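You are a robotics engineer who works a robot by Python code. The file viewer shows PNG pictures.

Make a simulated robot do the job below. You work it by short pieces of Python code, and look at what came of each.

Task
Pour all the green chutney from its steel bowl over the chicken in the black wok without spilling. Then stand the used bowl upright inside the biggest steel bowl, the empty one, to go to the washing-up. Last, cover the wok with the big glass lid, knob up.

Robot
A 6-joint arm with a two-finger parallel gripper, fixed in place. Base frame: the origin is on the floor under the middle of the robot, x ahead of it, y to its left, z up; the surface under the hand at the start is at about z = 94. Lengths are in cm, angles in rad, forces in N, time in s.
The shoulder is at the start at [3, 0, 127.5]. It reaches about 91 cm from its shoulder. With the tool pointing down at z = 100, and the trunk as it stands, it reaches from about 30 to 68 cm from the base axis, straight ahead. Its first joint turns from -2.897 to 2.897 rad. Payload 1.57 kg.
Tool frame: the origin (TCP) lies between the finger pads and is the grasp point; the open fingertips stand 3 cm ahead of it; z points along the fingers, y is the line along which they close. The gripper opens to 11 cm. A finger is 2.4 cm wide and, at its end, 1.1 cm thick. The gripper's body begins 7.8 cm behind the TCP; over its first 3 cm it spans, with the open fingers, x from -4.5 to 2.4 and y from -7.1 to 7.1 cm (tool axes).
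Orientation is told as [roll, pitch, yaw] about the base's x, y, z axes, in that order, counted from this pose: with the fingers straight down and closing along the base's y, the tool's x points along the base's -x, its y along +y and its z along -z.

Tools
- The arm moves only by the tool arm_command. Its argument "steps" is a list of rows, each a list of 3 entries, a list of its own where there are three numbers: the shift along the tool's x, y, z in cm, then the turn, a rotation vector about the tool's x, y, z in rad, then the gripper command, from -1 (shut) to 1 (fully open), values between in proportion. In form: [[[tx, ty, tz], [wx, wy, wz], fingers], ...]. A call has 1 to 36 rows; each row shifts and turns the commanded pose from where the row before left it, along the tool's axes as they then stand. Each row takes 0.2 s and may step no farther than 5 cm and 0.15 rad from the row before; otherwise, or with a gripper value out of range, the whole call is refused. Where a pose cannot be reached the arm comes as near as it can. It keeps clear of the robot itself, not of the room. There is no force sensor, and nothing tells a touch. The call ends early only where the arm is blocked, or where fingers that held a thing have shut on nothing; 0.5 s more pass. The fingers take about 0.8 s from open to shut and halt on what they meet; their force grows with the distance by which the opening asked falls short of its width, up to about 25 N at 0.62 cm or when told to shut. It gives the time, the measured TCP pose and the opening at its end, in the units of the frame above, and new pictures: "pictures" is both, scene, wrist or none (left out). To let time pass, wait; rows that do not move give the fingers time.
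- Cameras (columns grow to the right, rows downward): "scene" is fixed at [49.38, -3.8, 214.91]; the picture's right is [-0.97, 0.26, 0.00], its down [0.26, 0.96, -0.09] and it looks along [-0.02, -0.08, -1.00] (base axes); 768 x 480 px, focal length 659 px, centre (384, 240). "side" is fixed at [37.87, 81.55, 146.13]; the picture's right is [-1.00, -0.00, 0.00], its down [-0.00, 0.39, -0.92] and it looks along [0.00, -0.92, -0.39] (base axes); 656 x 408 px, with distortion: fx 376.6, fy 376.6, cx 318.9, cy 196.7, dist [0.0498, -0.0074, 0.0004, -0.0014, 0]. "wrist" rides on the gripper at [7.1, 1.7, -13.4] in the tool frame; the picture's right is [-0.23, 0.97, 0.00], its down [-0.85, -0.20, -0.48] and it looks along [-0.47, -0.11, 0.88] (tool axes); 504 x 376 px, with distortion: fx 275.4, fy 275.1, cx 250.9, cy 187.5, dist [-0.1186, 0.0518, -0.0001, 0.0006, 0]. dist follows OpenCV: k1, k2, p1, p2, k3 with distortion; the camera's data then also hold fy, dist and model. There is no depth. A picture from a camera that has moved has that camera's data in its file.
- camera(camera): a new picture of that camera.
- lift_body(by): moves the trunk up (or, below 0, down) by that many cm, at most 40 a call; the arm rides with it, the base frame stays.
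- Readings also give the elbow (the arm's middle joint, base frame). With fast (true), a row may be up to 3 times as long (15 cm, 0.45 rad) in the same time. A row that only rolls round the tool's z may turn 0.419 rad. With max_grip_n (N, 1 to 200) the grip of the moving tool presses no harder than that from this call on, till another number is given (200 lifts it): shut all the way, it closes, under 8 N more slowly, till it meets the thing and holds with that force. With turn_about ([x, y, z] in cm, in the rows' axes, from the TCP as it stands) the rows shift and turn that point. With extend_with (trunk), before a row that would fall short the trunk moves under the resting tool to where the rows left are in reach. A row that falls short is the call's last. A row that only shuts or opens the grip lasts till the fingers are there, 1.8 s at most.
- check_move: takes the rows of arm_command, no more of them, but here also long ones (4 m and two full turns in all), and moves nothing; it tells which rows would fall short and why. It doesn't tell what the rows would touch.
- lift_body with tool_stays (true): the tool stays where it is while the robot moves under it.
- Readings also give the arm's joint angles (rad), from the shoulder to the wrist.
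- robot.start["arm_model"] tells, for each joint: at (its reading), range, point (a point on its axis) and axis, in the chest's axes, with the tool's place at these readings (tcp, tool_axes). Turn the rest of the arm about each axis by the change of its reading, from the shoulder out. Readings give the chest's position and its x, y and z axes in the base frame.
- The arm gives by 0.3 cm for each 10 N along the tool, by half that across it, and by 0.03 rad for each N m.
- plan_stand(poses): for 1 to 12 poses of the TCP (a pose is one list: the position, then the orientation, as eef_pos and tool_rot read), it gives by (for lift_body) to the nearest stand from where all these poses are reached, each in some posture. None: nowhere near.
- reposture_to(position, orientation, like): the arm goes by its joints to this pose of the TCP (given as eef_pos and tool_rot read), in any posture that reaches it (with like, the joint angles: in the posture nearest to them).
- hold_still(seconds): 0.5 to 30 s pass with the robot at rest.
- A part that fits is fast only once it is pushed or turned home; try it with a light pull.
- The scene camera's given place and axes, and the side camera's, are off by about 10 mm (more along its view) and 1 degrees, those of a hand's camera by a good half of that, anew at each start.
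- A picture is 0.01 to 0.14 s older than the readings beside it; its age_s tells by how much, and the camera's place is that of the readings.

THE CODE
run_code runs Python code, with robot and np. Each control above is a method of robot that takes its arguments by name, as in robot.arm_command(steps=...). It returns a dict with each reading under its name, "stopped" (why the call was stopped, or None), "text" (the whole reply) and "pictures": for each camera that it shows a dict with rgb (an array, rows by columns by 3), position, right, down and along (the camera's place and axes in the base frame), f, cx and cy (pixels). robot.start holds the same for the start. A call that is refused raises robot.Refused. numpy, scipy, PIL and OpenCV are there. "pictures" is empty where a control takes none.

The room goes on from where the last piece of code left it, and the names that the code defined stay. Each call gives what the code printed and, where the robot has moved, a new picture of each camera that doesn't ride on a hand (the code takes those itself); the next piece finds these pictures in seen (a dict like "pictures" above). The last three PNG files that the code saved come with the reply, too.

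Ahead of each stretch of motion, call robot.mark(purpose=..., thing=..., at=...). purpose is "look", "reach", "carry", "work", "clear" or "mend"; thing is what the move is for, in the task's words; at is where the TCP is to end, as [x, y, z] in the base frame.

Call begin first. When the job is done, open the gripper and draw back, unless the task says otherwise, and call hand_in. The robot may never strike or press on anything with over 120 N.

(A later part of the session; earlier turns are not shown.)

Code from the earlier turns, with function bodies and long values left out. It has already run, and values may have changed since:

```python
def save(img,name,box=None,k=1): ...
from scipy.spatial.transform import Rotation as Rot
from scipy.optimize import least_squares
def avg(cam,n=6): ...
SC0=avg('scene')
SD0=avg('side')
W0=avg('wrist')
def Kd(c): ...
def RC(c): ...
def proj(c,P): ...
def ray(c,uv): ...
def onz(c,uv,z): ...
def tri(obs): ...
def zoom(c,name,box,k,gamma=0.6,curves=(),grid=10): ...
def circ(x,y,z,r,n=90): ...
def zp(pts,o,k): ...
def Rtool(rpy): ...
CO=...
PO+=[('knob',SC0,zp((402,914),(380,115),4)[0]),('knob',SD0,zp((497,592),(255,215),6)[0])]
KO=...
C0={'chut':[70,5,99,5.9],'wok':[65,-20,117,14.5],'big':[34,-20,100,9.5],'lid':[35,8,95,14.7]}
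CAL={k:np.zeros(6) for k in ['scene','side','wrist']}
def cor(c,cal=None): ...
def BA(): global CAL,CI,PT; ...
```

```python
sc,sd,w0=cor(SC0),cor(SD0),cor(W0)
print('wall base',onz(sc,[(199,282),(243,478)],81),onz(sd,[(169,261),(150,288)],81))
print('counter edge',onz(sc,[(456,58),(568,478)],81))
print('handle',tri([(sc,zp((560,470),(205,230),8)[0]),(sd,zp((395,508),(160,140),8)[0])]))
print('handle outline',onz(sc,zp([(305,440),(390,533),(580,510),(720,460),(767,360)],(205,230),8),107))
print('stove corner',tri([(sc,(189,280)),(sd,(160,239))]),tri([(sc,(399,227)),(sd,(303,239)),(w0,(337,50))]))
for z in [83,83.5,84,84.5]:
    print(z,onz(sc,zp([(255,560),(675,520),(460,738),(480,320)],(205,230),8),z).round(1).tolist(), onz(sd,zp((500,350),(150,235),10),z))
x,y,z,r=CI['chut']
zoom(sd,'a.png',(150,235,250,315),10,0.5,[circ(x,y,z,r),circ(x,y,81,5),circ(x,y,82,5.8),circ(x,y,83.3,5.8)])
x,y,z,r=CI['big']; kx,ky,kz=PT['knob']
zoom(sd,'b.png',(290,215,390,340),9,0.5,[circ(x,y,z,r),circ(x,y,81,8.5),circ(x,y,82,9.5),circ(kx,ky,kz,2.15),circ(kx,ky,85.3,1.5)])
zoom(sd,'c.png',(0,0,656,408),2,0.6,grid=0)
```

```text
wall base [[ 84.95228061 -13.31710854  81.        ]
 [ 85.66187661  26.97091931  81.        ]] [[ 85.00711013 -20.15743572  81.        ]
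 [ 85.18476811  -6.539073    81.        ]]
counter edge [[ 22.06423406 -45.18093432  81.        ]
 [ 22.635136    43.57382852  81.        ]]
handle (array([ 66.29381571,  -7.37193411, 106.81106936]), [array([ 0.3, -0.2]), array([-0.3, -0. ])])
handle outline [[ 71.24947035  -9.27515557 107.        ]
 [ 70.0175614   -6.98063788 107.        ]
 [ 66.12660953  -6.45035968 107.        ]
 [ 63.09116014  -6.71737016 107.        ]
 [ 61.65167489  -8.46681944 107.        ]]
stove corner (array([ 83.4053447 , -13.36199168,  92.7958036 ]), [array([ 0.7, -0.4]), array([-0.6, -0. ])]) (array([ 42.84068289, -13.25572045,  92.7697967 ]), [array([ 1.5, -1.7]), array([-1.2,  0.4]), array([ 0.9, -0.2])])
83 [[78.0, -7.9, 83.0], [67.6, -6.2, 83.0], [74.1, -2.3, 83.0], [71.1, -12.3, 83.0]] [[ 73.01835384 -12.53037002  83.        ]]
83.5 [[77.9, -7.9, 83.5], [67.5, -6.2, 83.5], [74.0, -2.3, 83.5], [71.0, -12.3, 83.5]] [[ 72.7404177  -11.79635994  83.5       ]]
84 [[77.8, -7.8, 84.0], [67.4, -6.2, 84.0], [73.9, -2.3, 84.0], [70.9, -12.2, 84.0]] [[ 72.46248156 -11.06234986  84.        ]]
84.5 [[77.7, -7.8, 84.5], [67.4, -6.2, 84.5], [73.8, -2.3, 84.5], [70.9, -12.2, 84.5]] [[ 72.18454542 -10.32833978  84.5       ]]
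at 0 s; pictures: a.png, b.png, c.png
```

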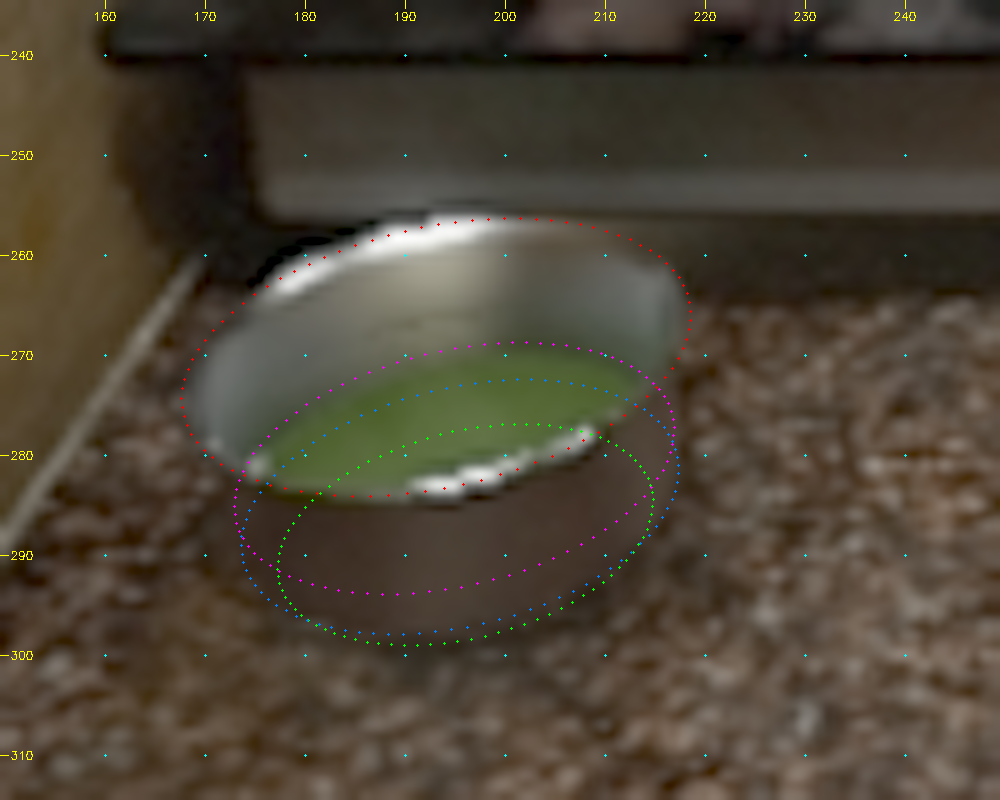

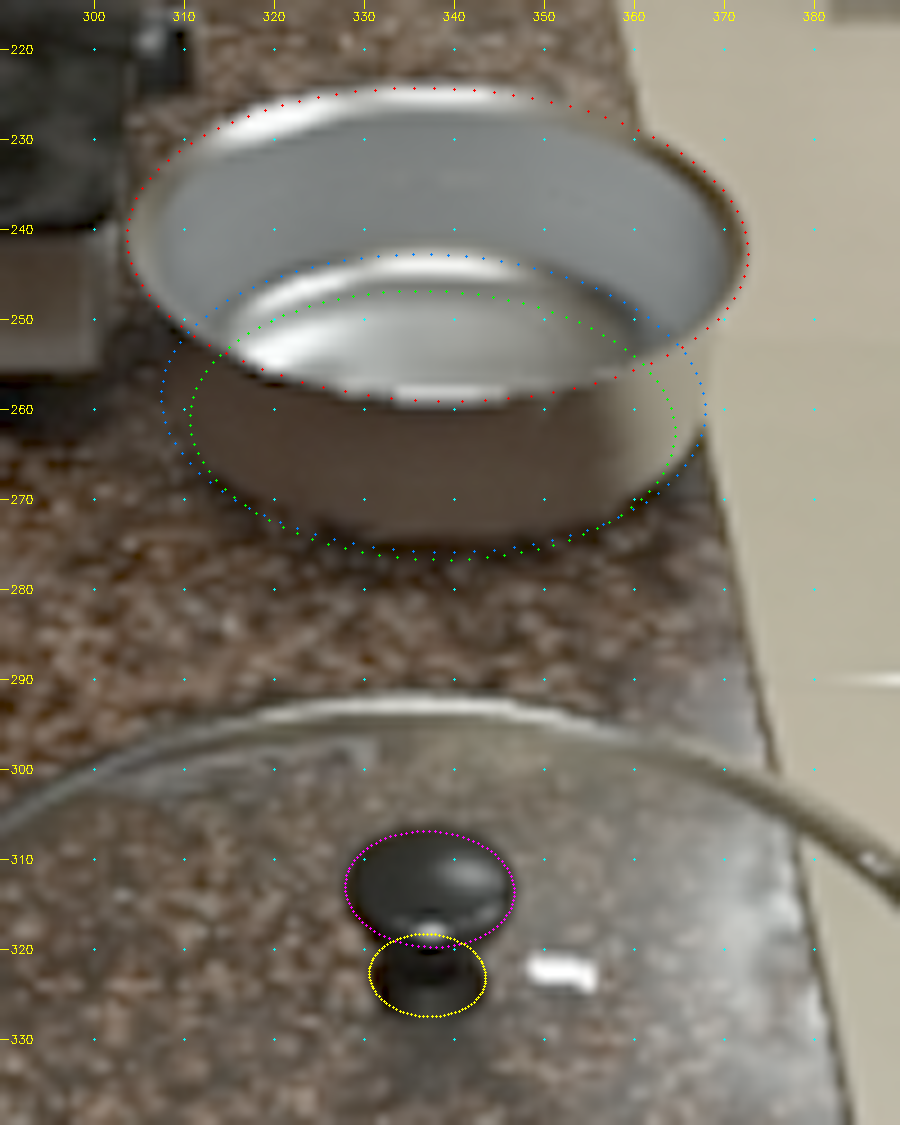

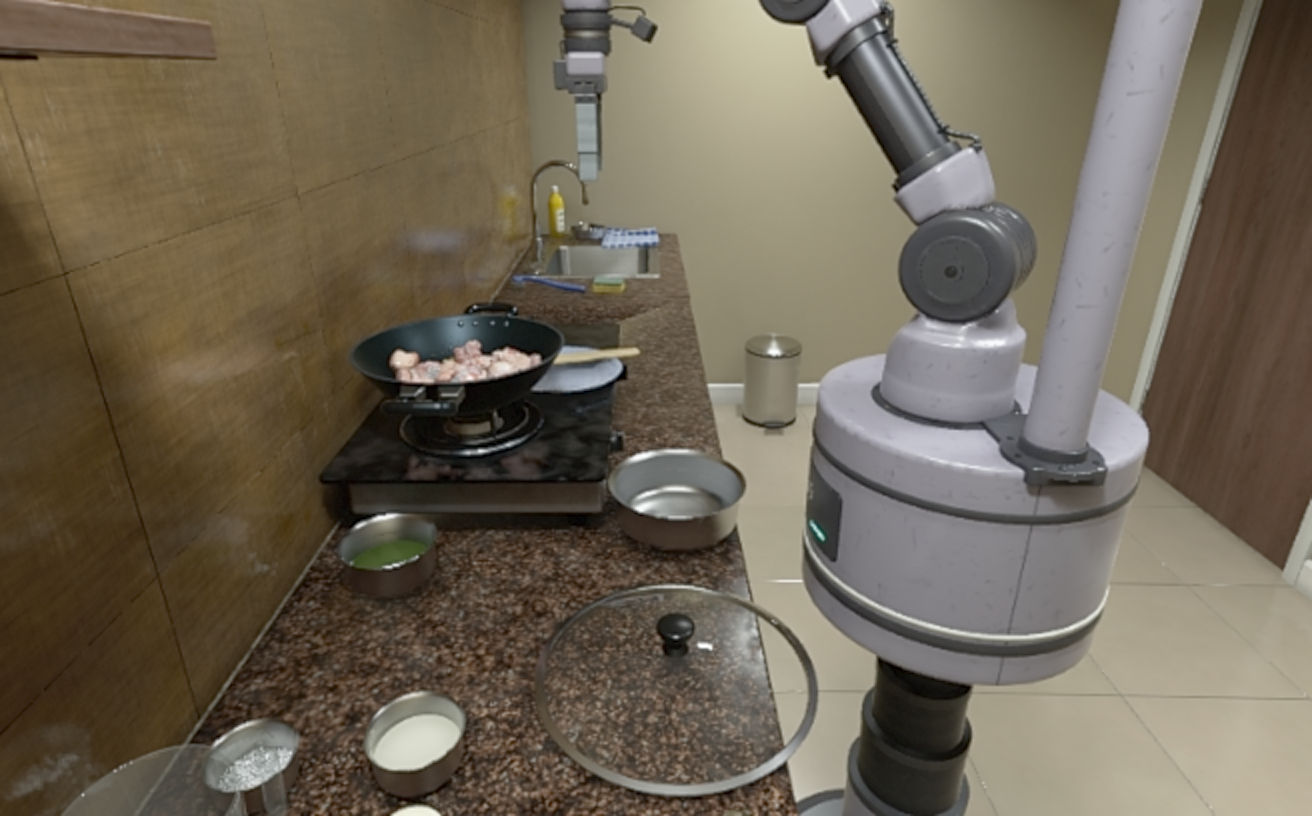

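```python
from scipy.spatial.transform import Slerp
from scipy.interpolate import PchipInterpolator, CubicSpline
AM=robot.start['arm_model']; J=[0,1,3,4,5,6]
QAT=np.array(AM['at'])[J]; QR=np.array(AM['range'])[J]; APt=np.array(AM['point'])[J]; AAx=np.array(AM['axis'])[J]; AAx/=np.linalg.norm(AAx,axis=1,keepdims=True)
TA=np.array(AM['tool_axes']).T
ST=robot.start
def fk(q,chest=None):
    chest=np.array(ST['chest position']) if chest is None else chest
    R=np.eye(3);t=np.zeros(3);pts=[]
    for i in range(6):
        pts.append(R@APt[i]+t+chest)
        Ri=Rot.from_rotvec(AAx[i]*(q[i]-QAT[i])).as_matrix(); t=t+R@(APt[i]-Ri@APt[i]); R=R@Ri
    return R@np.array(AM['tcp'])+t+chest,R@TA,np.array(pts)
def ik(p,R,q0,chest=None):
    def f(q):
        a,b,_=fk(q,chest); return np.r_[a-p,30*Rot.from_matrix(b@R.T).as_rotvec(),0.02*(q-q0)]
    s=least_squares(f,np.clip(q0,QR[:,0]+1e-4,QR[:,1]-1e-4),bounds=(QR[:,0],QR[:,1])); return s.x,np.linalg.norm(s.fun[:6])
def cur(): return np.array(ST['eef_pos']),Rtool(ST['tool_rot'])
def curq(): return np.array(ST['joint angles'])[J]
D=np.deg2rad
def Rz(a): return Rot.from_euler('z',a,degrees=True).as_matrix()
def Rx(a): return Rot.from_euler('x',a,degrees=True).as_matrix()
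def Ry(a): return Rot.from_euler('y',a,degrees=True).as_matrix()
R0=np.diag([-1.,1,-1])
def grasp_rel(lean=45,out=11,rw=6.1,back=0.7,dz=-0.3):
    # bowl frame at rim centre, grasp at +y, hand toward -x
    return np.array([-back,rw,dz]),Rx(-out)@Ry(-lean)@R0
def hand_of(bc,Rb,g): return bc+Rb@g[0],Rb@g[1]
def pourpose(lip,pdir,gam,th,r=6.6):
    yaw=pdir+90-gam; p=np.array([np.cos(D(pdir)),np.sin(D(pdir)),0]); T=Rot.from_rotvec(np.cross([0,0,1],p)*D(th)).as_matrix()
    return np.array(lip)-T@(p*r),T@Rz(yaw)
for lean in (40,48):
    g=grasp_rel(lean); q=curq(); print('lean',lean)
    L=[('pre',np.array([66,0,100.]),Rz(-15)),('grasp',CI['chut'][:3],Rz(-15)),('up',np.array([69,3,100.]),Rz(-15)),('up2',np.array([67,1,117.]),Rz(-20))]
    for th,z in [(0,117),(30,114),(60,111),(90,110),(110,110),(130,110)]:
        L.append((f'pour{th}',*pourpose([64.5,-27.5,z],-110,25,th)))
    L+=[('back',*pourpose([58,-27.5,118],-110,25,50)),('above',np.array([34,-20,104.]),Rz(-55)),('place',np.array([32,-20.3,87.3]),Rz(-58))]
    for n,bc,Rb in L:
        p,R=hand_of(bc,Rb,g); q,e=ik(p,R,q); pts=fk(q)[2]
        print(n,p.round(1),q.round(2),round(e,2),'wrist',pts[4].round(1),'elbow',pts[2].round(1))
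```

```text
lean 40
pre [66.9  6.1 99.7] [-0.27  1.02  1.55 -1.7   0.54  1.74] 0.0 wrist [ 52.7  13.6 118. ] elbow [ 33.1   8.2 142.5]
grasp [73.3 -0.6 86.7] [-0.12  1.45  1.05 -1.64  0.45  1.6 ] 0.0 wrist [ 59.1   6.9 105. ] elbow [ 37.4   4.2 128.2]
up [69.9  9.1 99.7] [-0.3   1.09  1.36 -1.47  0.58  1.49] 0.0 wrist [ 55.7  16.6 118. ] elbow [ 33.8   9.7 140.1]
up2 [ 68.4   7.  116.7] [-0.29  0.75  1.43 -1.14  0.78  1.04] 0.0 wrist [ 55.   15.7 135. ] elbow [ 28.1   7.6 150.2]
pour0 [ 70.6 -16.5 116.7] [ 0.05  0.9   1.14 -1.08  0.96  0.9 ] 0.0 wrist [ 62.   -2.9 135. ] elbow [ 32.2  -1.4 146.1]
pour30 [ 70.1 -17.9 120. ] [ 0.25  0.75  1.23 -0.22  0.71  0.46] 0.0 wrist [ 58.  -14.2 140.7] elbow [ 28.5  -6.5 150.1]
pour60 [ 68.5 -22.1 121.6] [ 0.51  0.79  1.22  0.6   0.92 -0.25] 0.0 wrist [ 52.9 -28.  139.2] elbow [ 26.5 -13.1 149.2]
pour90 [ 66.4 -27.9 122.4] [ 0.73  1.    1.03  0.87  1.43 -0.53] 0.0 wrist [ 48.3 -40.7 132.2] elbow [ 26.  -20.6 143.1]
pour110 [ 65.  -31.9 121.8] [ 0.83  1.23  0.8   0.95  1.75 -0.56] 0.0 wrist [ 46.1 -46.9 124.8] elbow [ 25.8 -24.7 135.5]
pour130 [ 63.7 -35.5 119.7] [ 0.88  1.65  0.22  1.11  1.95 -0.32] 0.01 wrist [ 44.8 -50.2 115.5] elbow [ 24.8 -26.1 121.3]
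back [ 62.6 -20.4 127.3] [ 0.48  0.52  1.46  0.39  0.85 -0.11] 0.0 wrist [ 48.1 -23.3 146.6] elbow [ 21.   -9.2 155.6]
above [ 38.6 -15.9 103.7] [ 0.04  0.63  2.43 -2.11  0.8   2.52] 0.0 wrist [ 32.5  -1.1 122. ] elbow [ 26.2  -0.8 153.2]
place [ 36.8 -16.5  87. ] [ 0.05  1.19  2.21 -2.45  0.99  2.92] 0.0 wrist [ 31.5  -1.3 105.3] elbow [ 36.4  -1.6 136.8]
lean 48
pre [66.9  6.1 99.7] [-0.28  1.03  1.64 -2.13  0.65  2.12] 0.0 wrist [ 50.3  13.8 115.7] elbow [ 33.2   8.8 142.1]
grasp [73.3 -0.6 86.7] [-0.13  1.45  1.15 -2.19  0.54  2.09] 0.0 wrist [ 56.6   7.1 102.7] elbow [ 37.3   4.6 127.9]
up [69.9  9.1 99.7] [-0.32  1.1   1.46 -1.91  0.64  1.91] 0.0 wrist [ 53.3  16.8 115.7] elbow [ 33.7  10.2 140. ]
up2 [ 68.4   7.  116.7] [-0.31  0.73  1.56 -1.47  0.72  1.41] 0.0 wrist [ 52.5  16.1 132.7] elbow [ 27.5   8.  150.7]
pour0 [ 70.6 -16.5 116.7] [ 0.03  0.86  1.29 -1.34  0.86  1.22] 0.0 wrist [ 60.   -1.5 132.7] elbow [ 31.6  -0.7 147.1]
pour30 [ 70.1 -17.9 120. ] [ 0.22  0.71  1.38 -0.43  0.48  0.79] 0.0 wrist [ 56.3 -11.8 139. ] elbow [ 27.6  -5.4 151.3]
pour60 [ 68.5 -22.1 121.6] [ 0.48  0.71  1.38  0.75  0.66 -0.26] 0.0 wrist [ 51.5 -25.  138.6] elbow [ 25.4 -11.5 151.2]
pour90 [ 66.4 -27.9 122.4] [ 0.71  0.89  1.24  1.02  1.2  -0.56] 0.0 wrist [ 46.8 -37.7 132.9] elbow [ 25.  -18.9 146.4]
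pour110 [ 65.  -31.9 121.8] [ 0.82  1.08  1.07  1.08  1.54 -0.59] 0.0 wrist [ 44.5 -44.2 126.1] elbow [ 25.  -23.4 140.4]
pour130 [ 63.7 -35.5 119.7] [ 0.88  1.33  0.83  1.16  1.82 -0.54] 0.0 wrist [ 43.  -48.1 117.4] elbow [ 25.  -26.3 132.1]
back [ 62.6 -20.4 127.3] [ 0.44  0.45  1.6   0.47  0.59 -0.04] 0.0 wrist [ 46.6 -20.5 145.6] elbow [ 19.6  -7.7 156.9]
above [ 38.6 -15.9 103.7] [-0.02  0.7   2.47 -2.28  1.01  2.65] 0.0 wrist [ 30.8   0.7 119.6] elbow [ 28.1   0.6 151.4]
place [ 36.8 -16.5  87. ] [-0.02  1.28  2.21 -2.5   1.19  2.93] 0.0 wrist [ 29.9   0.5 102.9] elbow [ 37.    0.6 134. ]
at 0 s; pictures: none, as the robot has not moved
```

```python
from scipy.spatial.transform import RotationSpline
def mkpath(wps,vmax=3.5,wmax=0.11,ramp=3,nmin=2):
    P=np.array([w[0] for w in wps],float); Rs=Rot.from_matrix([w[1] for w in wps])
    d=np.maximum(np.linalg.norm(np.diff(P,axis=0),axis=1)/vmax,(Rs[:-1].inv()*Rs[1:]).magnitude()/wmax)+1e-6
    s=np.r_[0,np.cumsum(d)]
    fp=PchipInterpolator(s,P)
    rm=Rs.mean(); fr=PchipInterpolator(s,(Rs*rm.inv()).as_rotvec())
    u=np.linspace(0,s[-1],600); pp=fp(u); rr=Rot.from_rotvec(fr(u))*rm
    dd=np.maximum(np.linalg.norm(np.diff(pp,axis=0),axis=1)/vmax,(rr[:-1].inv()*rr[1:]).magnitude()/wmax); L=np.r_[0,np.cumsum(dd)]
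    n=max(nmin,int(np.ceil(L[-1]+ramp))); k=np.arange(n)+.5
    v=np.sin(np.pi/2*np.clip(np.minimum(k,n-k)/max(ramp,1e-3),0,1))**1.3; c=np.cumsum(v)/v.sum()*L[-1]
    uu=np.interp(c,L,u)
    return [(fp(x),(Rot.from_rotvec(fr(x))*rm).as_matrix()) for x in uu]
def gcmd(w): return float(np.clip(2*w/11-1,-1,1))
def torows(path,g,start=None):
    p,R=start or cur(); rows=[]
    gs=np.broadcast_to(g,(len(path),))
    for (p2,R2),gg in zip(path,gs):
        rows.append([(R.T@(p2-p)).tolist(),Rot.from_matrix(R.T@R2).as_rotvec().tolist(),float(gg)]); p,R=p2,R2
    return rows
def boxpts(lo,hi,st=1.2):
    ax=[np.linspace(a,b,max(2,int((b-a)/st)+1)) for a,b in zip(lo,hi)]; return np.array(np.meshgrid(*ax)).reshape(3,-1).T
def handpts(w):
    f=np.r_[boxpts([-1.2,w/2,0],[1.2,w/2+1.3,3]),boxpts([-1.4,w/2,-7.8],[1.4,w/2+2.8,0])]
    return {'fing':np.r_[f,f*[1,-1,1]],'body':np.r_[boxpts([-2.6,-7.1,-13],[2.6,7.1,-7.8]),boxpts([-4.7,-2.5,-12],[-2.6,2.5,-7.8]),np.concatenate([circ(0,0,z,4.3,16) for z in np.arange(-28,-12,2.)])],'cam':boxpts([5.5,-1,-17.5],[10,4.5,-12.5])}
def sbox(P,lo,hi):
    lo,hi=np.array(lo),np.array(hi); q=np.abs(P-(lo+hi)/2)-(hi-lo)/2; return np.linalg.norm(np.maximum(q,0),axis=1)+np.minimum(q.max(1),0)
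def srev(P,c,prof):
    r=np.hypot(P[:,0]-c[0],P[:,1]-c[1]); X=np.c_[r,P[:,2]]; out=[]
    for a,b in zip(prof[:-1],prof[1:]):
        a,b=np.array(a,float),np.array(b,float); t=np.clip((X-a)@(b-a)/((b-a)@(b-a)),0,1); out.append(np.linalg.norm(X-a-t[:,None]*(b-a),axis=1))
    return np.min(out,0)
OBS={'wall':lambda P:85-P[:,0],'counter':lambda P:sbox(P,[22,-200,0],[90,100,81]),'stove':lambda P:sbox(P,[42.5,-90,81],[84,-13.1,92.9]),
 'wok':lambda P:srev(P,CI['wok'],[(0,97.3),(7,97.5),(12.5,101),(16.3,107.1)]),'chicken':lambda P:srev(P,CI['wok'],[(0,104.5),(13,104.5)]),
 'handle':lambda P:sbox(P,[61.4,-15,105],[71.4,-6.3,108]),'handle2':lambda P:sbox(P,[60.4,-54.3,105],[70.4,-46,108]),
 'big':lambda P:srev(P,CI['big'],[(9,82),(9.7,87.8),(10.6,88.5)]),'lid':lambda P:srev(P,CI['lid'],[(0,89),(2.2,88.5),(2,85.3),(10,84),(16.4,82)]),
 'plate':lambda P:sbox(P,[36,-68,93],[66,-40,98]),'trunk':lambda P:srev(P,[0,0],[(0,88),(17.3,88),(17.3,111),(8,112),(8,130)])}
def check(path,w,held=None,thr=5,skip=()):
    q=curq(); best={}; qs=[]; es=[]
    for i,(p,R) in enumerate(path):
        q,e=ik(p,R,q); qs.append(q); es.append(e); pts=fk(q)[2]
        parts={k:(v@R.T+p,0) for k,v in handpts(np.broadcast_to(w,(len(path),))[i]).items()}
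        parts['arm']=(np.r_[np.linspace(pts[2],pts[3],5),np.linspace(pts[3],pts[4],10)],6)
        if held is not None: parts['held']=(held@R.T+p,0)
        for a,(P,rad) in parts.items():
            for b,fn in OBS.items():
                if b in skip: continue
                d=fn(P).min()-rad
                if d<best.get((a,b),(thr,0))[0]: best[(a,b)]=(round(float(d),1),i)
    qs=np.array(qs); print('rows',len(path),'ik err',np.round(max(es),2),'qmin',qs.min(0).round(2),'qmax',qs.max(0).round(2),'dq',np.abs(np.diff(qs,axis=0)).max(0).round(2)); print(best); return qs
G=grasp_rel(40,11,6.1,0.7,-0.2); YAW=-15
pg,Rg=hand_of(CI['chut'][:3],Rz(YAW),G)
pre=pg-Rg[:,2]*10
p0,Rc=cur(); sl=Slerp([0,1],Rot.from_matrix([Rc,Rg]))
path=mkpath([(p0,Rc),([52,-5,122],sl(.6).as_matrix()),(pg-Rg[:,2]*21,sl(.97).as_matrix()),(pre,Rg)],vmax=4)
ws=np.interp(np.arange(len(path)),[0,len(path)-4],[11,3.6])
print(pg,pre); check(path,ws)
check(mkpath([(pre,Rg),(pg,Rg)]),3.6)
rows=torows(path,[gcmd(x) for x in ws])
print(robot.check_move(steps=rows)['text'])
```

```text
[73.28992    -0.58950021 86.82780055] [67.45937953  2.48603265 94.34750104]
rows 20 ik err 0.0 qmin [-0.29  0.19  1.05 -1.91  0.45 -1.24] qmax [ 0.62  1.14  2.01 -0.35  1.92  1.95] dq [0.08 0.11 0.17 0.28 0.18 0.37]
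{('body', 'handle'): (4.6, 19)}
rows 6 ik err 0.0 qmin [-0.19  1.15  1.06 -1.9   0.45  1.6 ] qmax [-0.12  1.44  1.48 -1.64  0.5   1.92] dq [0.02 0.08 0.13 0.08 0.02 0.1 ]
{('body', 'handle'): (4.6, 0), ('fing', 'counter'): (2.2, 5)}
every row is in reach
at 0 s; pictures: scene, side
```

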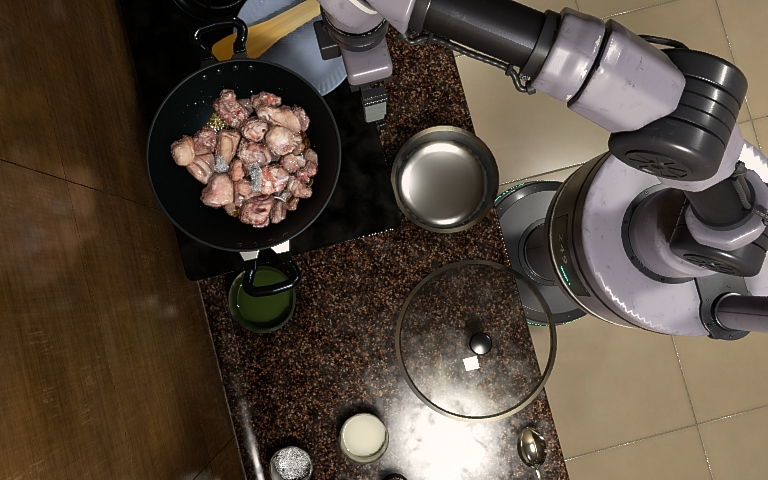

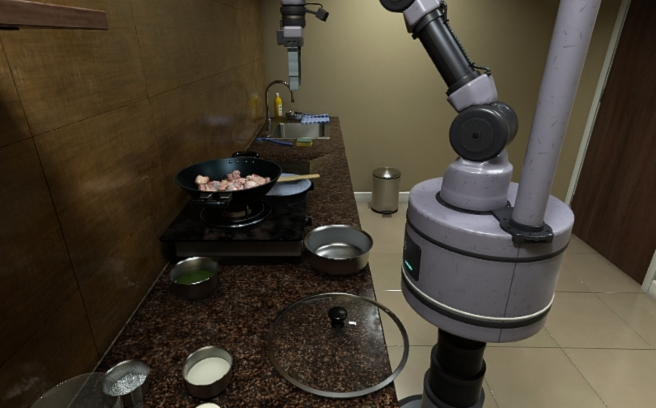

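```python
def go(path,g,**kw):
    global ST
    r=robot.arm_command(steps=torows(path,g),**kw); ST=r; print(r['text'])
    p,R=cur(); print('err',(p-path[-1][0]).round(2),Rot.from_matrix(R@path[-1][1].T).as_rotvec().round(3),'stopped',r['stopped']); return r
def snap(n=4):
    out=[]
    for k in ['scene','side','wrist']:
        c=avg(k,n); c['kind']=k; c['tool']=cur(); c['w']=ST['grip_width']; out.append(c)
    return out
robot.mark(purpose='reach',thing='steel bowl of green chutney',at=pg.round(1).tolist())
go(path,[gcmd(x) for x in ws])
SC1,SD1,W1=snap()
x,y,z,r=CI['chut']
def tips(c):
    p,R=c['tool']; w=c['w']/2
    return np.array([[a,b,3] for a in (-1.2,1.2) for b in (w,w+1.1,-w,-w-1.1)])@R.T+p
zoom(cor(W1),'a.png',(0,0,504,376),3,0.6,[circ(x,y,z,r),circ(x,y,83.1,5.7),tips(W1)],grid=20)
zoom(cor(SD1),'b.png',(140,170,290,310),7,0.6,[circ(x,y,z,r),tips(SD1)])
```

```text
time: 4.5
eef_pos: [67.43, 2.45, 94.53]
tool_rot: [-0.242, -0.681, -0.105]
grip_width: 3.59
joint angles: [-0.195, 1.136, 0.0, 1.497, -1.89, 0.497, 1.911]
elbow: [35.19, 6.72, 138.47]
joints allow a turn about the tool's z of: [1.047, -4.887]
trunk travel left (down, up): [-26.8, 32.2]
chest position: [0.14, 0.05, 127.56]
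chest axes: [[1.0, 0.0, 0.0], [0.0, 1.0, 0.0], [0.0, 0.0, 1.0]]
err [-0.03 -0.04  0.18] [0.005 0.001 0.002] stopped None
at 4 s; pictures: scene, side, a.png, b.png
```

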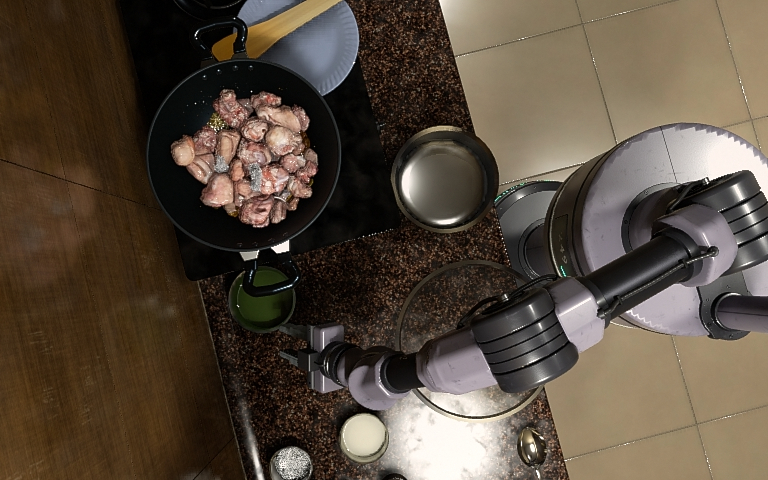

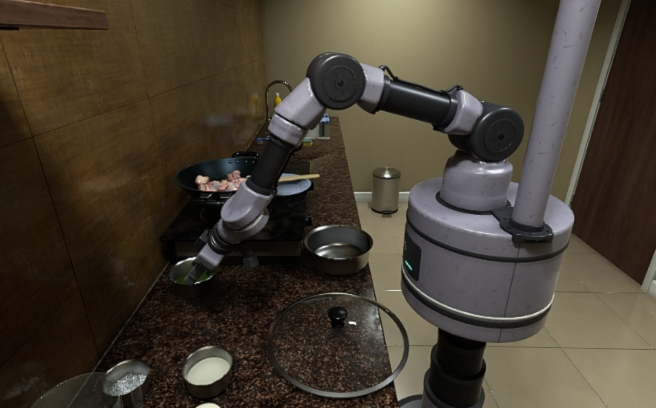

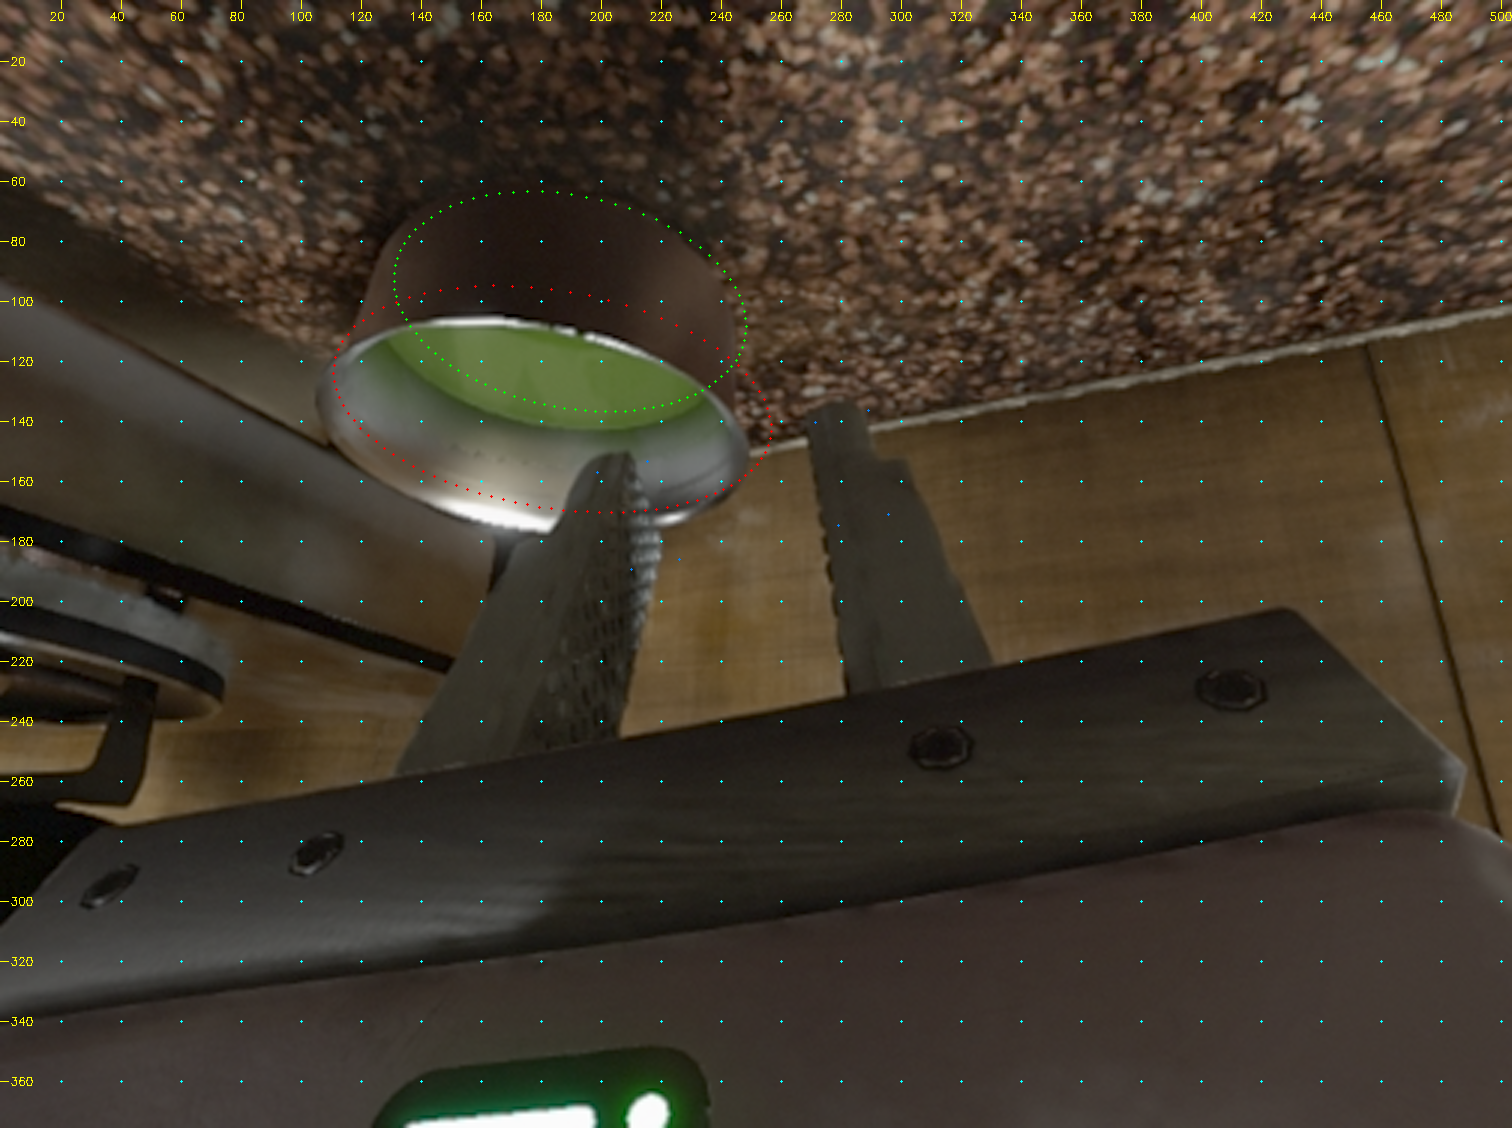

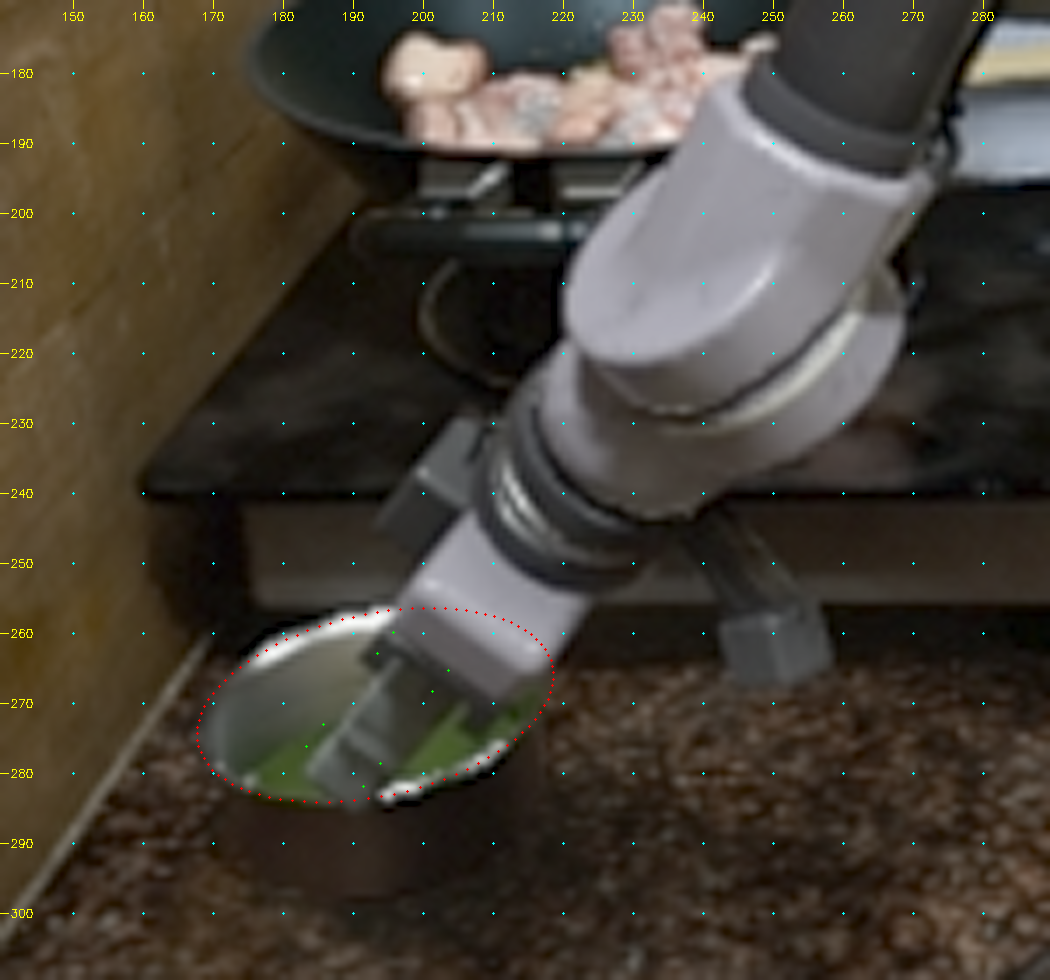

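```python
zoom(cor(W1),'a.png',(95,45,315,200),6,0.6,[tips(W1)],grid=20)
p,R=cur()
bodyedge=np.r_[np.linspace([0,0,-26],[0,0,3],30),np.linspace([-1.2,1.8,3],[-1.2,1.8,-7.8],12),np.linspace([-1.2,-1.8,3],[-1.2,-1.8,-7.8],12)]@R.T+p
zoom(cor(SC1),'b.png',(255,300,375,405),9,0.5,[tips(W1),bodyedge])
print(proj(cor(W1),tips(W1)).round(1));print(proj(cor(SC1),tips(W1)).round(1));print(proj(cor(SD1),tips(W1)).round(1))
```

```text
[[278.9 174.5]
 [295.5 170.9]
 [225.9 186. ]
 [210.1 189.4]
 [271.4 140.2]
 [289.1 136.2]
 [215.3 153.2]
 [198.7 157.1]]
[[278.4 348.4]
 [278.5 354.2]
 [278.1 329.5]
 [278.  323.7]
 [289.5 346.1]
 [289.5 351.8]
 [289.2 327.4]
 [289.1 321.7]]
[[185.7 272.9]
 [183.2 276.2]
 [193.5 262.9]
 [195.7 259.9]
 [193.8 278.5]
 [191.4 281.8]
 [201.3 268.3]
 [203.5 265.3]]
at 4 s; pictures: a.png, b.png
```

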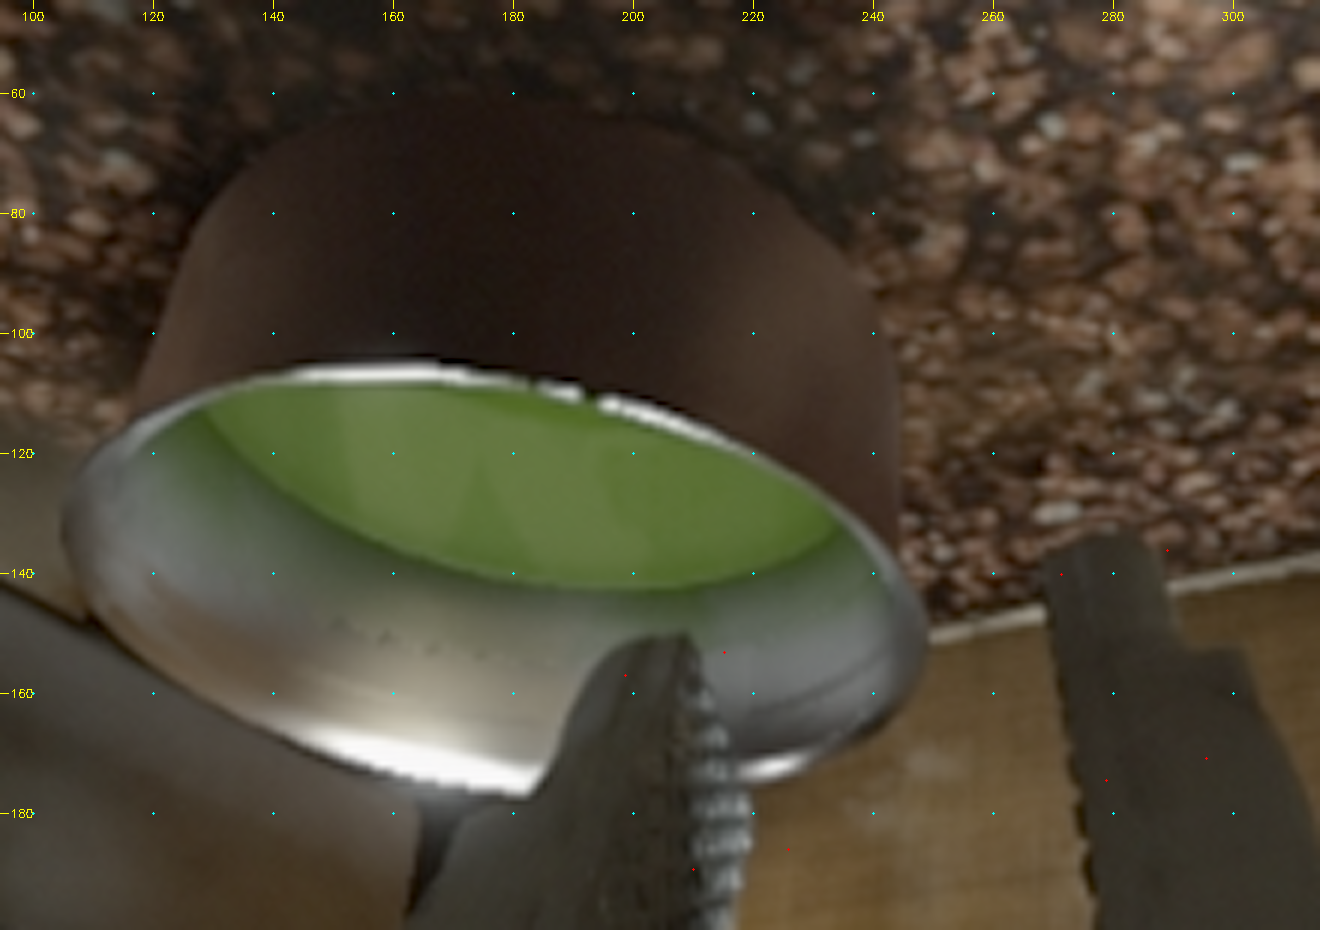

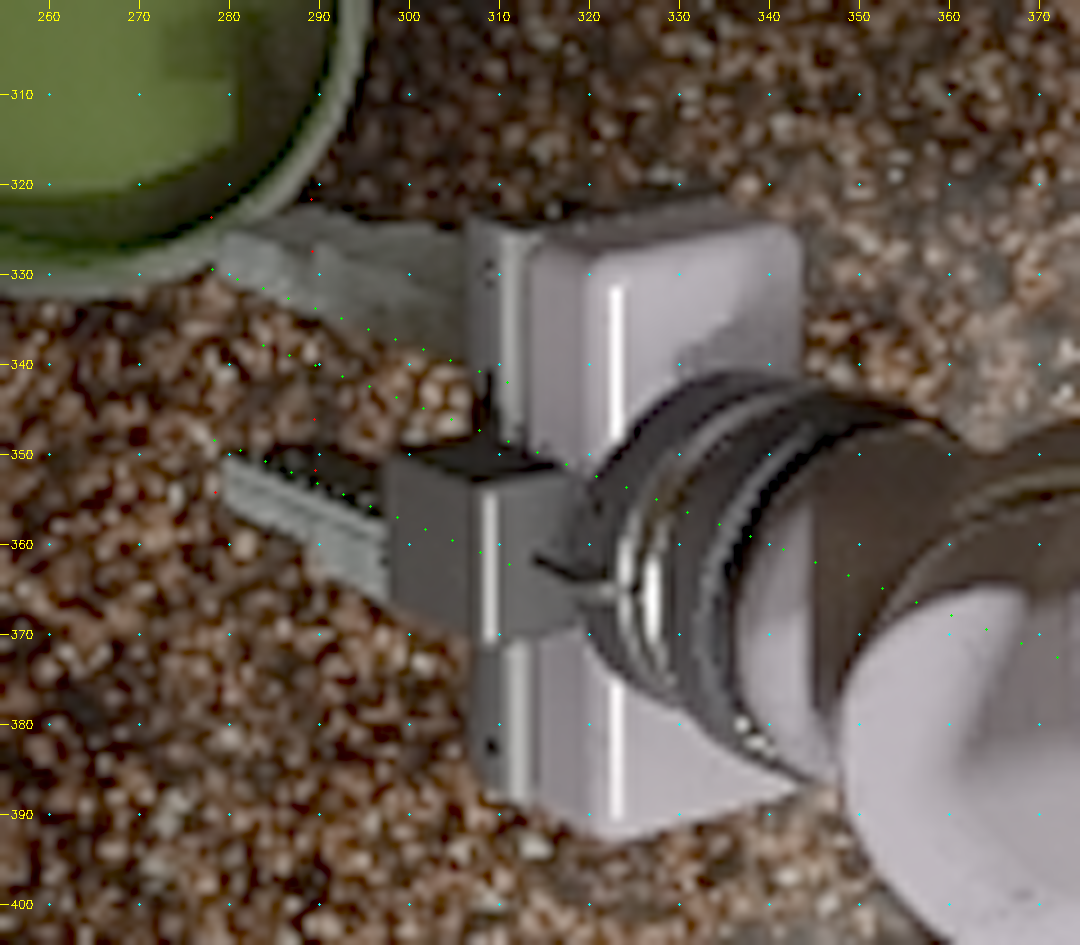

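```python
o=(95,45)
CO+=[('chut',W1,zp([(60,520),(85,460),(140,413),(240,376),(400,361),(560,383),(700,425),(820,487),(900,570),(928,645),(895,715),(840,755),(770,783),(520,798),(400,783),(280,742),(160,675),(90,600)],o,6))]
CO+=[('liq',W1,zp([(205,412),(250,465),(330,520),(420,557),(520,581),(640,590),(750,574),(830,535)],o,6)),('liq',SC0,zp([(255,560),(675,520),(460,738),(480,320),(300,675),(620,670)],(205,230),8)),('liq',SD0,zp([(500,350),(380,378),(290,428),(610,365)],(150,235),10))]
C0['liq']=[72.4,-7,83.3,5.6]
def T(c,v): return c['tool'][0]+c['tool'][1]@np.array(v,float)
KO+=[(W1,T(W1,[1.2,0,3]),zp([(688,630),(1045,545)],o,6).mean(0),1.5),
 (SC1,T(SC1,[-1.2,0,3]),zp([(217,252),(222,480)],(255,300),9).mean(0),0.7),
 (SD1,T(SD1,[0,2.9,3]),zp([(303,775),(358,812)],(140,170),7).mean(0),1.0)]
BA()
x,y,z,r=CI['chut']
zoom(cor(W1),'a.png',(95,45,315,200),6,0.6,[circ(x,y,z,r),circ(x,y,z-1,r-.6),circ(x,y,z-3,r-.7),circ(x,y,z-5,r-1.0),tips(W1)],grid=0)
```

```text
chut scene mean -0.06 rms 0.38
chut side mean -0.39 rms 0.66
wok side mean 0.08 rms 0.33
wok scene mean 0.01 rms 0.64
wok wrist mean -0.13 rms 0.56
big scene mean 0.13 rms 0.31
big side mean -0.22 rms 0.35
big wrist mean -0.06 rms 0.43
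lid scene mean -0.09 rms 0.33
lid side mean 0.07 rms 0.42
lid wrist mean 0.02 rms 0.91
chut wrist mean -0.09 rms 0.80
liq wrist mean -0.17 rms 1.11
liq scene mean 0.66 rms 0.80
liq side mean 0.02 rms 0.41
known side [0.  0.7]
known side [ 0.  -0.3]
known scene [-0.7 -0.2]
known wrist [0.3 0.8]
known scene [-0.1 -0.2]
known side [0.2 0.4]
scene [ 0.158 -0.573 -0.2    0.026 -0.004 -0.   ] +- [0.398 0.406 0.273 0.003 0.004 0.003]
side [ 0.108 -1.358  1.267  0.004  0.002 -0.004] +- [0.397 0.372 0.28  0.003 0.004 0.003]
wrist [ 0.283  0.503  0.37  -0.005  0.003 -0.011] +- [0.108 0.108 0.16  0.003 0.003 0.003]
big [ 32.403 -20.105  89.318  10.446] +- [0.136 0.145 0.184 0.045]
chut [72.21  -6.806 88.186  6.488] +- [0.1   0.104 0.107 0.035]
lid [33.96  12.07  82.765 16.081] +- [0.147 0.176 0.235 0.072]
liq [72.667 -7.307 84.105  5.33 ] +- [0.127 0.132 0.145 0.065]
wok [ 65.627 -30.127 107.808  16.073] +- [0.094 0.115 0.133 0.049]
knob [34.033 12.01  89.041] +- [0.147 0.179 0.243]
r0 [ 69.01  -44.784 106.517] +- [0.157 0.187 0.249]
r1 [ 66.503 -45.084 106.497] +- [0.154 0.185 0.251]
r2 [ 63.63  -44.949 106.52 ] +- [0.151 0.182 0.253]
r3 [ 61.146 -44.356 106.6  ] +- [0.147 0.177 0.253]
at 4 s; pictures: a.png
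```

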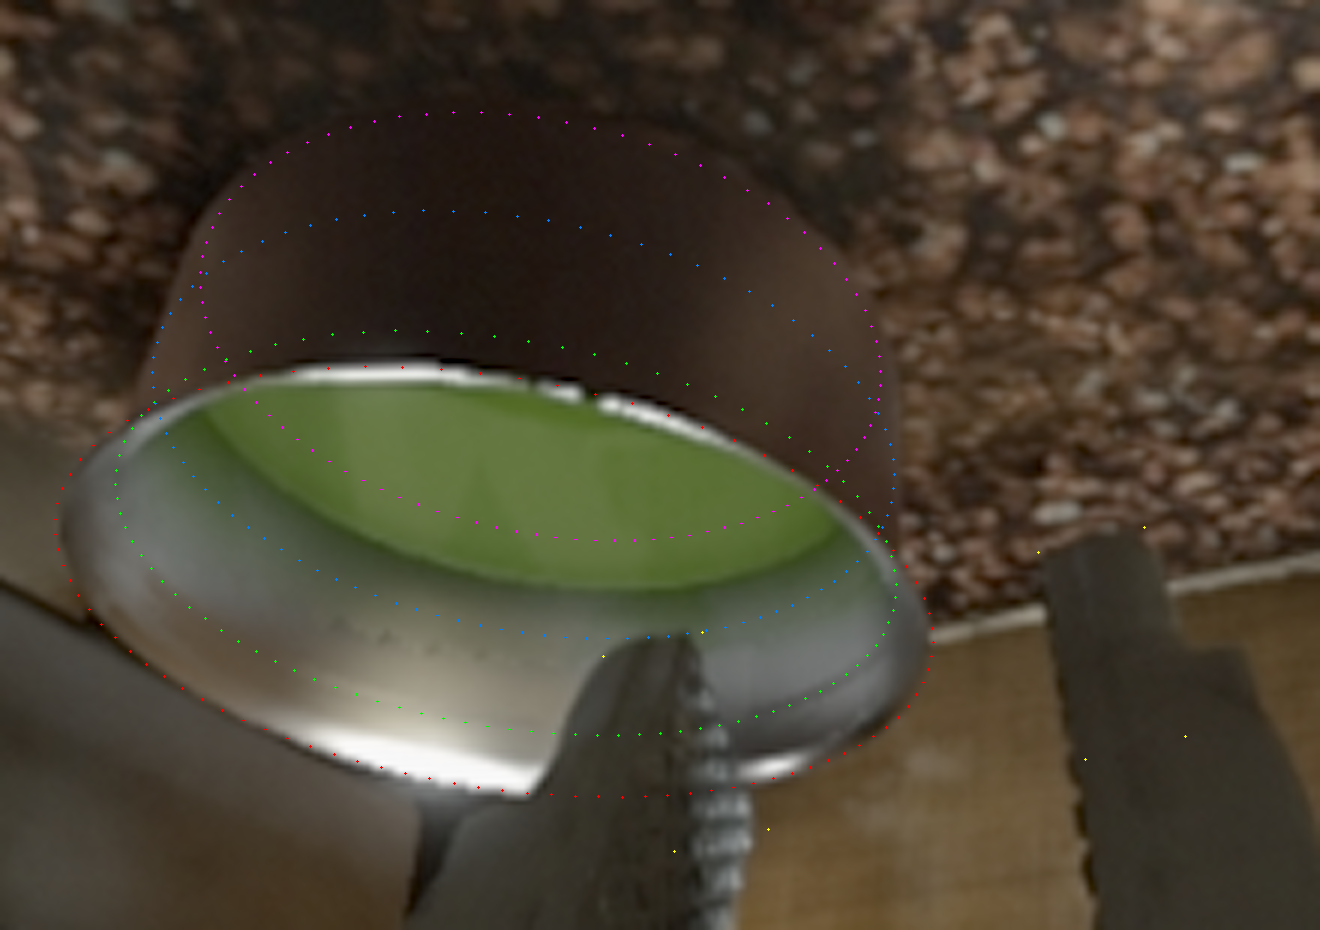

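```python
OBS['counter']=lambda P:sbox(P,[22,-200,0],[90,100,82.2]); OBS['stove']=lambda P:sbox(P,[42.7,-90,81],[84,-13.1,93.8])
OBS['wok']=lambda P:srev(P,CI['wok'],[(0,98),(7,98.2),(12.5,101.7),(16.1,107.8)]); OBS['chicken']=lambda P:srev(P,CI['wok'],[(0,105.5),(13,105.5)])
OBS['handle']=lambda P:sbox(P,[61.2,-15,105.7],[71.2,-6.3,108.7]); OBS['handle2']=lambda P:sbox(P,[60.2,-54,105.7],[70.2,-46,108.7])
OBS['big']=lambda P:srev(P,CI['big'],[(9,83),(9.6,88.6),(10.45,89.3)]); OBS['lid']=lambda P:srev(P,CI['lid'],[(0,90),(2.2,89.5),(2,86.3),(10,85),(16.1,83)])
G=grasp_rel(40,12,6.05,0.7,-0.1)
pg,Rg=hand_of(CI['chut'][:3],Rz(YAW),G)
path=mkpath([cur(),(pg-Rg[:,2]*5,Rg),(pg,Rg)],vmax=2,ramp=2.5)
check(path,3.6)
robot.mark(purpose='reach',thing='steel bowl of green chutney',at=pg.round(1).tolist())
go(path,gcmd(3.6))
SC2,SD2,W2=snap(2)
zoom(cor(W2),'a.png',(0,0,504,376),2,0.6,[circ(*CI['chut']),tips(W2)],grid=0)
if np.linalg.norm(cur()[0]-pg)<0.45 and ST['stopped'] is None:
    ST=robot.arm_command(steps=[[[0,0,0],[0,0,0],-1]]); print(ST['text'])
    SC3,SD3,W3=snap(3)
    zoom(cor(W3),'b.png',(0,0,504,376),2,0.6,[circ(*CI['chut']),tips(W3)],grid=0)
    zoom(cor(SD3),'c.png',(150,215,270,315),8,0.5,[circ(*CI['chut'])])
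```

```text
rows 8 ik err 0.0 qmin [-0.19  1.14  1.09 -1.9   0.46  1.58] qmax [-0.12  1.41  1.49 -1.64  0.5   1.92] dq [0.01 0.05 0.07 0.05 0.01 0.06]
{('body', 'handle'): (4.4, 3), ('fing', 'counter'): (2.2, 7)}
time: 6.5
eef_pos: [73.21, -0.85, 88.07]
tool_rot: [-0.273, -0.679, -0.089]
grip_width: 3.59
joint angles: [-0.126, 1.415, 0.0, 1.075, -1.613, 0.469, 1.548]
elbow: [37.36, 4.17, 129.3]
joints allow a turn about the tool's z of: [1.396, -4.538]
trunk travel left (down, up): [-26.8, 32.2]
chest position: [0.13, 0.05, 127.56]
chest axes: [[1.0, 0.0, 0.0], [0.0, 1.0, 0.0], [0.0, 0.0, 1.0]]
err [ 0.11 -0.07 -0.02] [-0.002  0.001 -0.001] stopped None
time: 7.2
eef_pos: [73.21, -0.86, 88.09]
tool_rot: [-0.278, -0.678, -0.085]
grip_width: 0.96
joint angles: [-0.126, 1.415, 0.0, 1.075, -1.607, 0.471, 1.541]
elbow: [37.19, 4.45, 129.23]
joints allow a turn about the tool's z of: [1.396, -4.538]
trunk travel left (down, up): [-26.8, 32.2]
chest position: [0.14, 0.05, 127.56]
chest axes: [[1.0, 0.0, -0.0001], [0.0, 1.0, 0.0], [0.0001, 0.0, 1.0]]
at 7 s; pictures: scene, side, a.png, b.png, c.png
```

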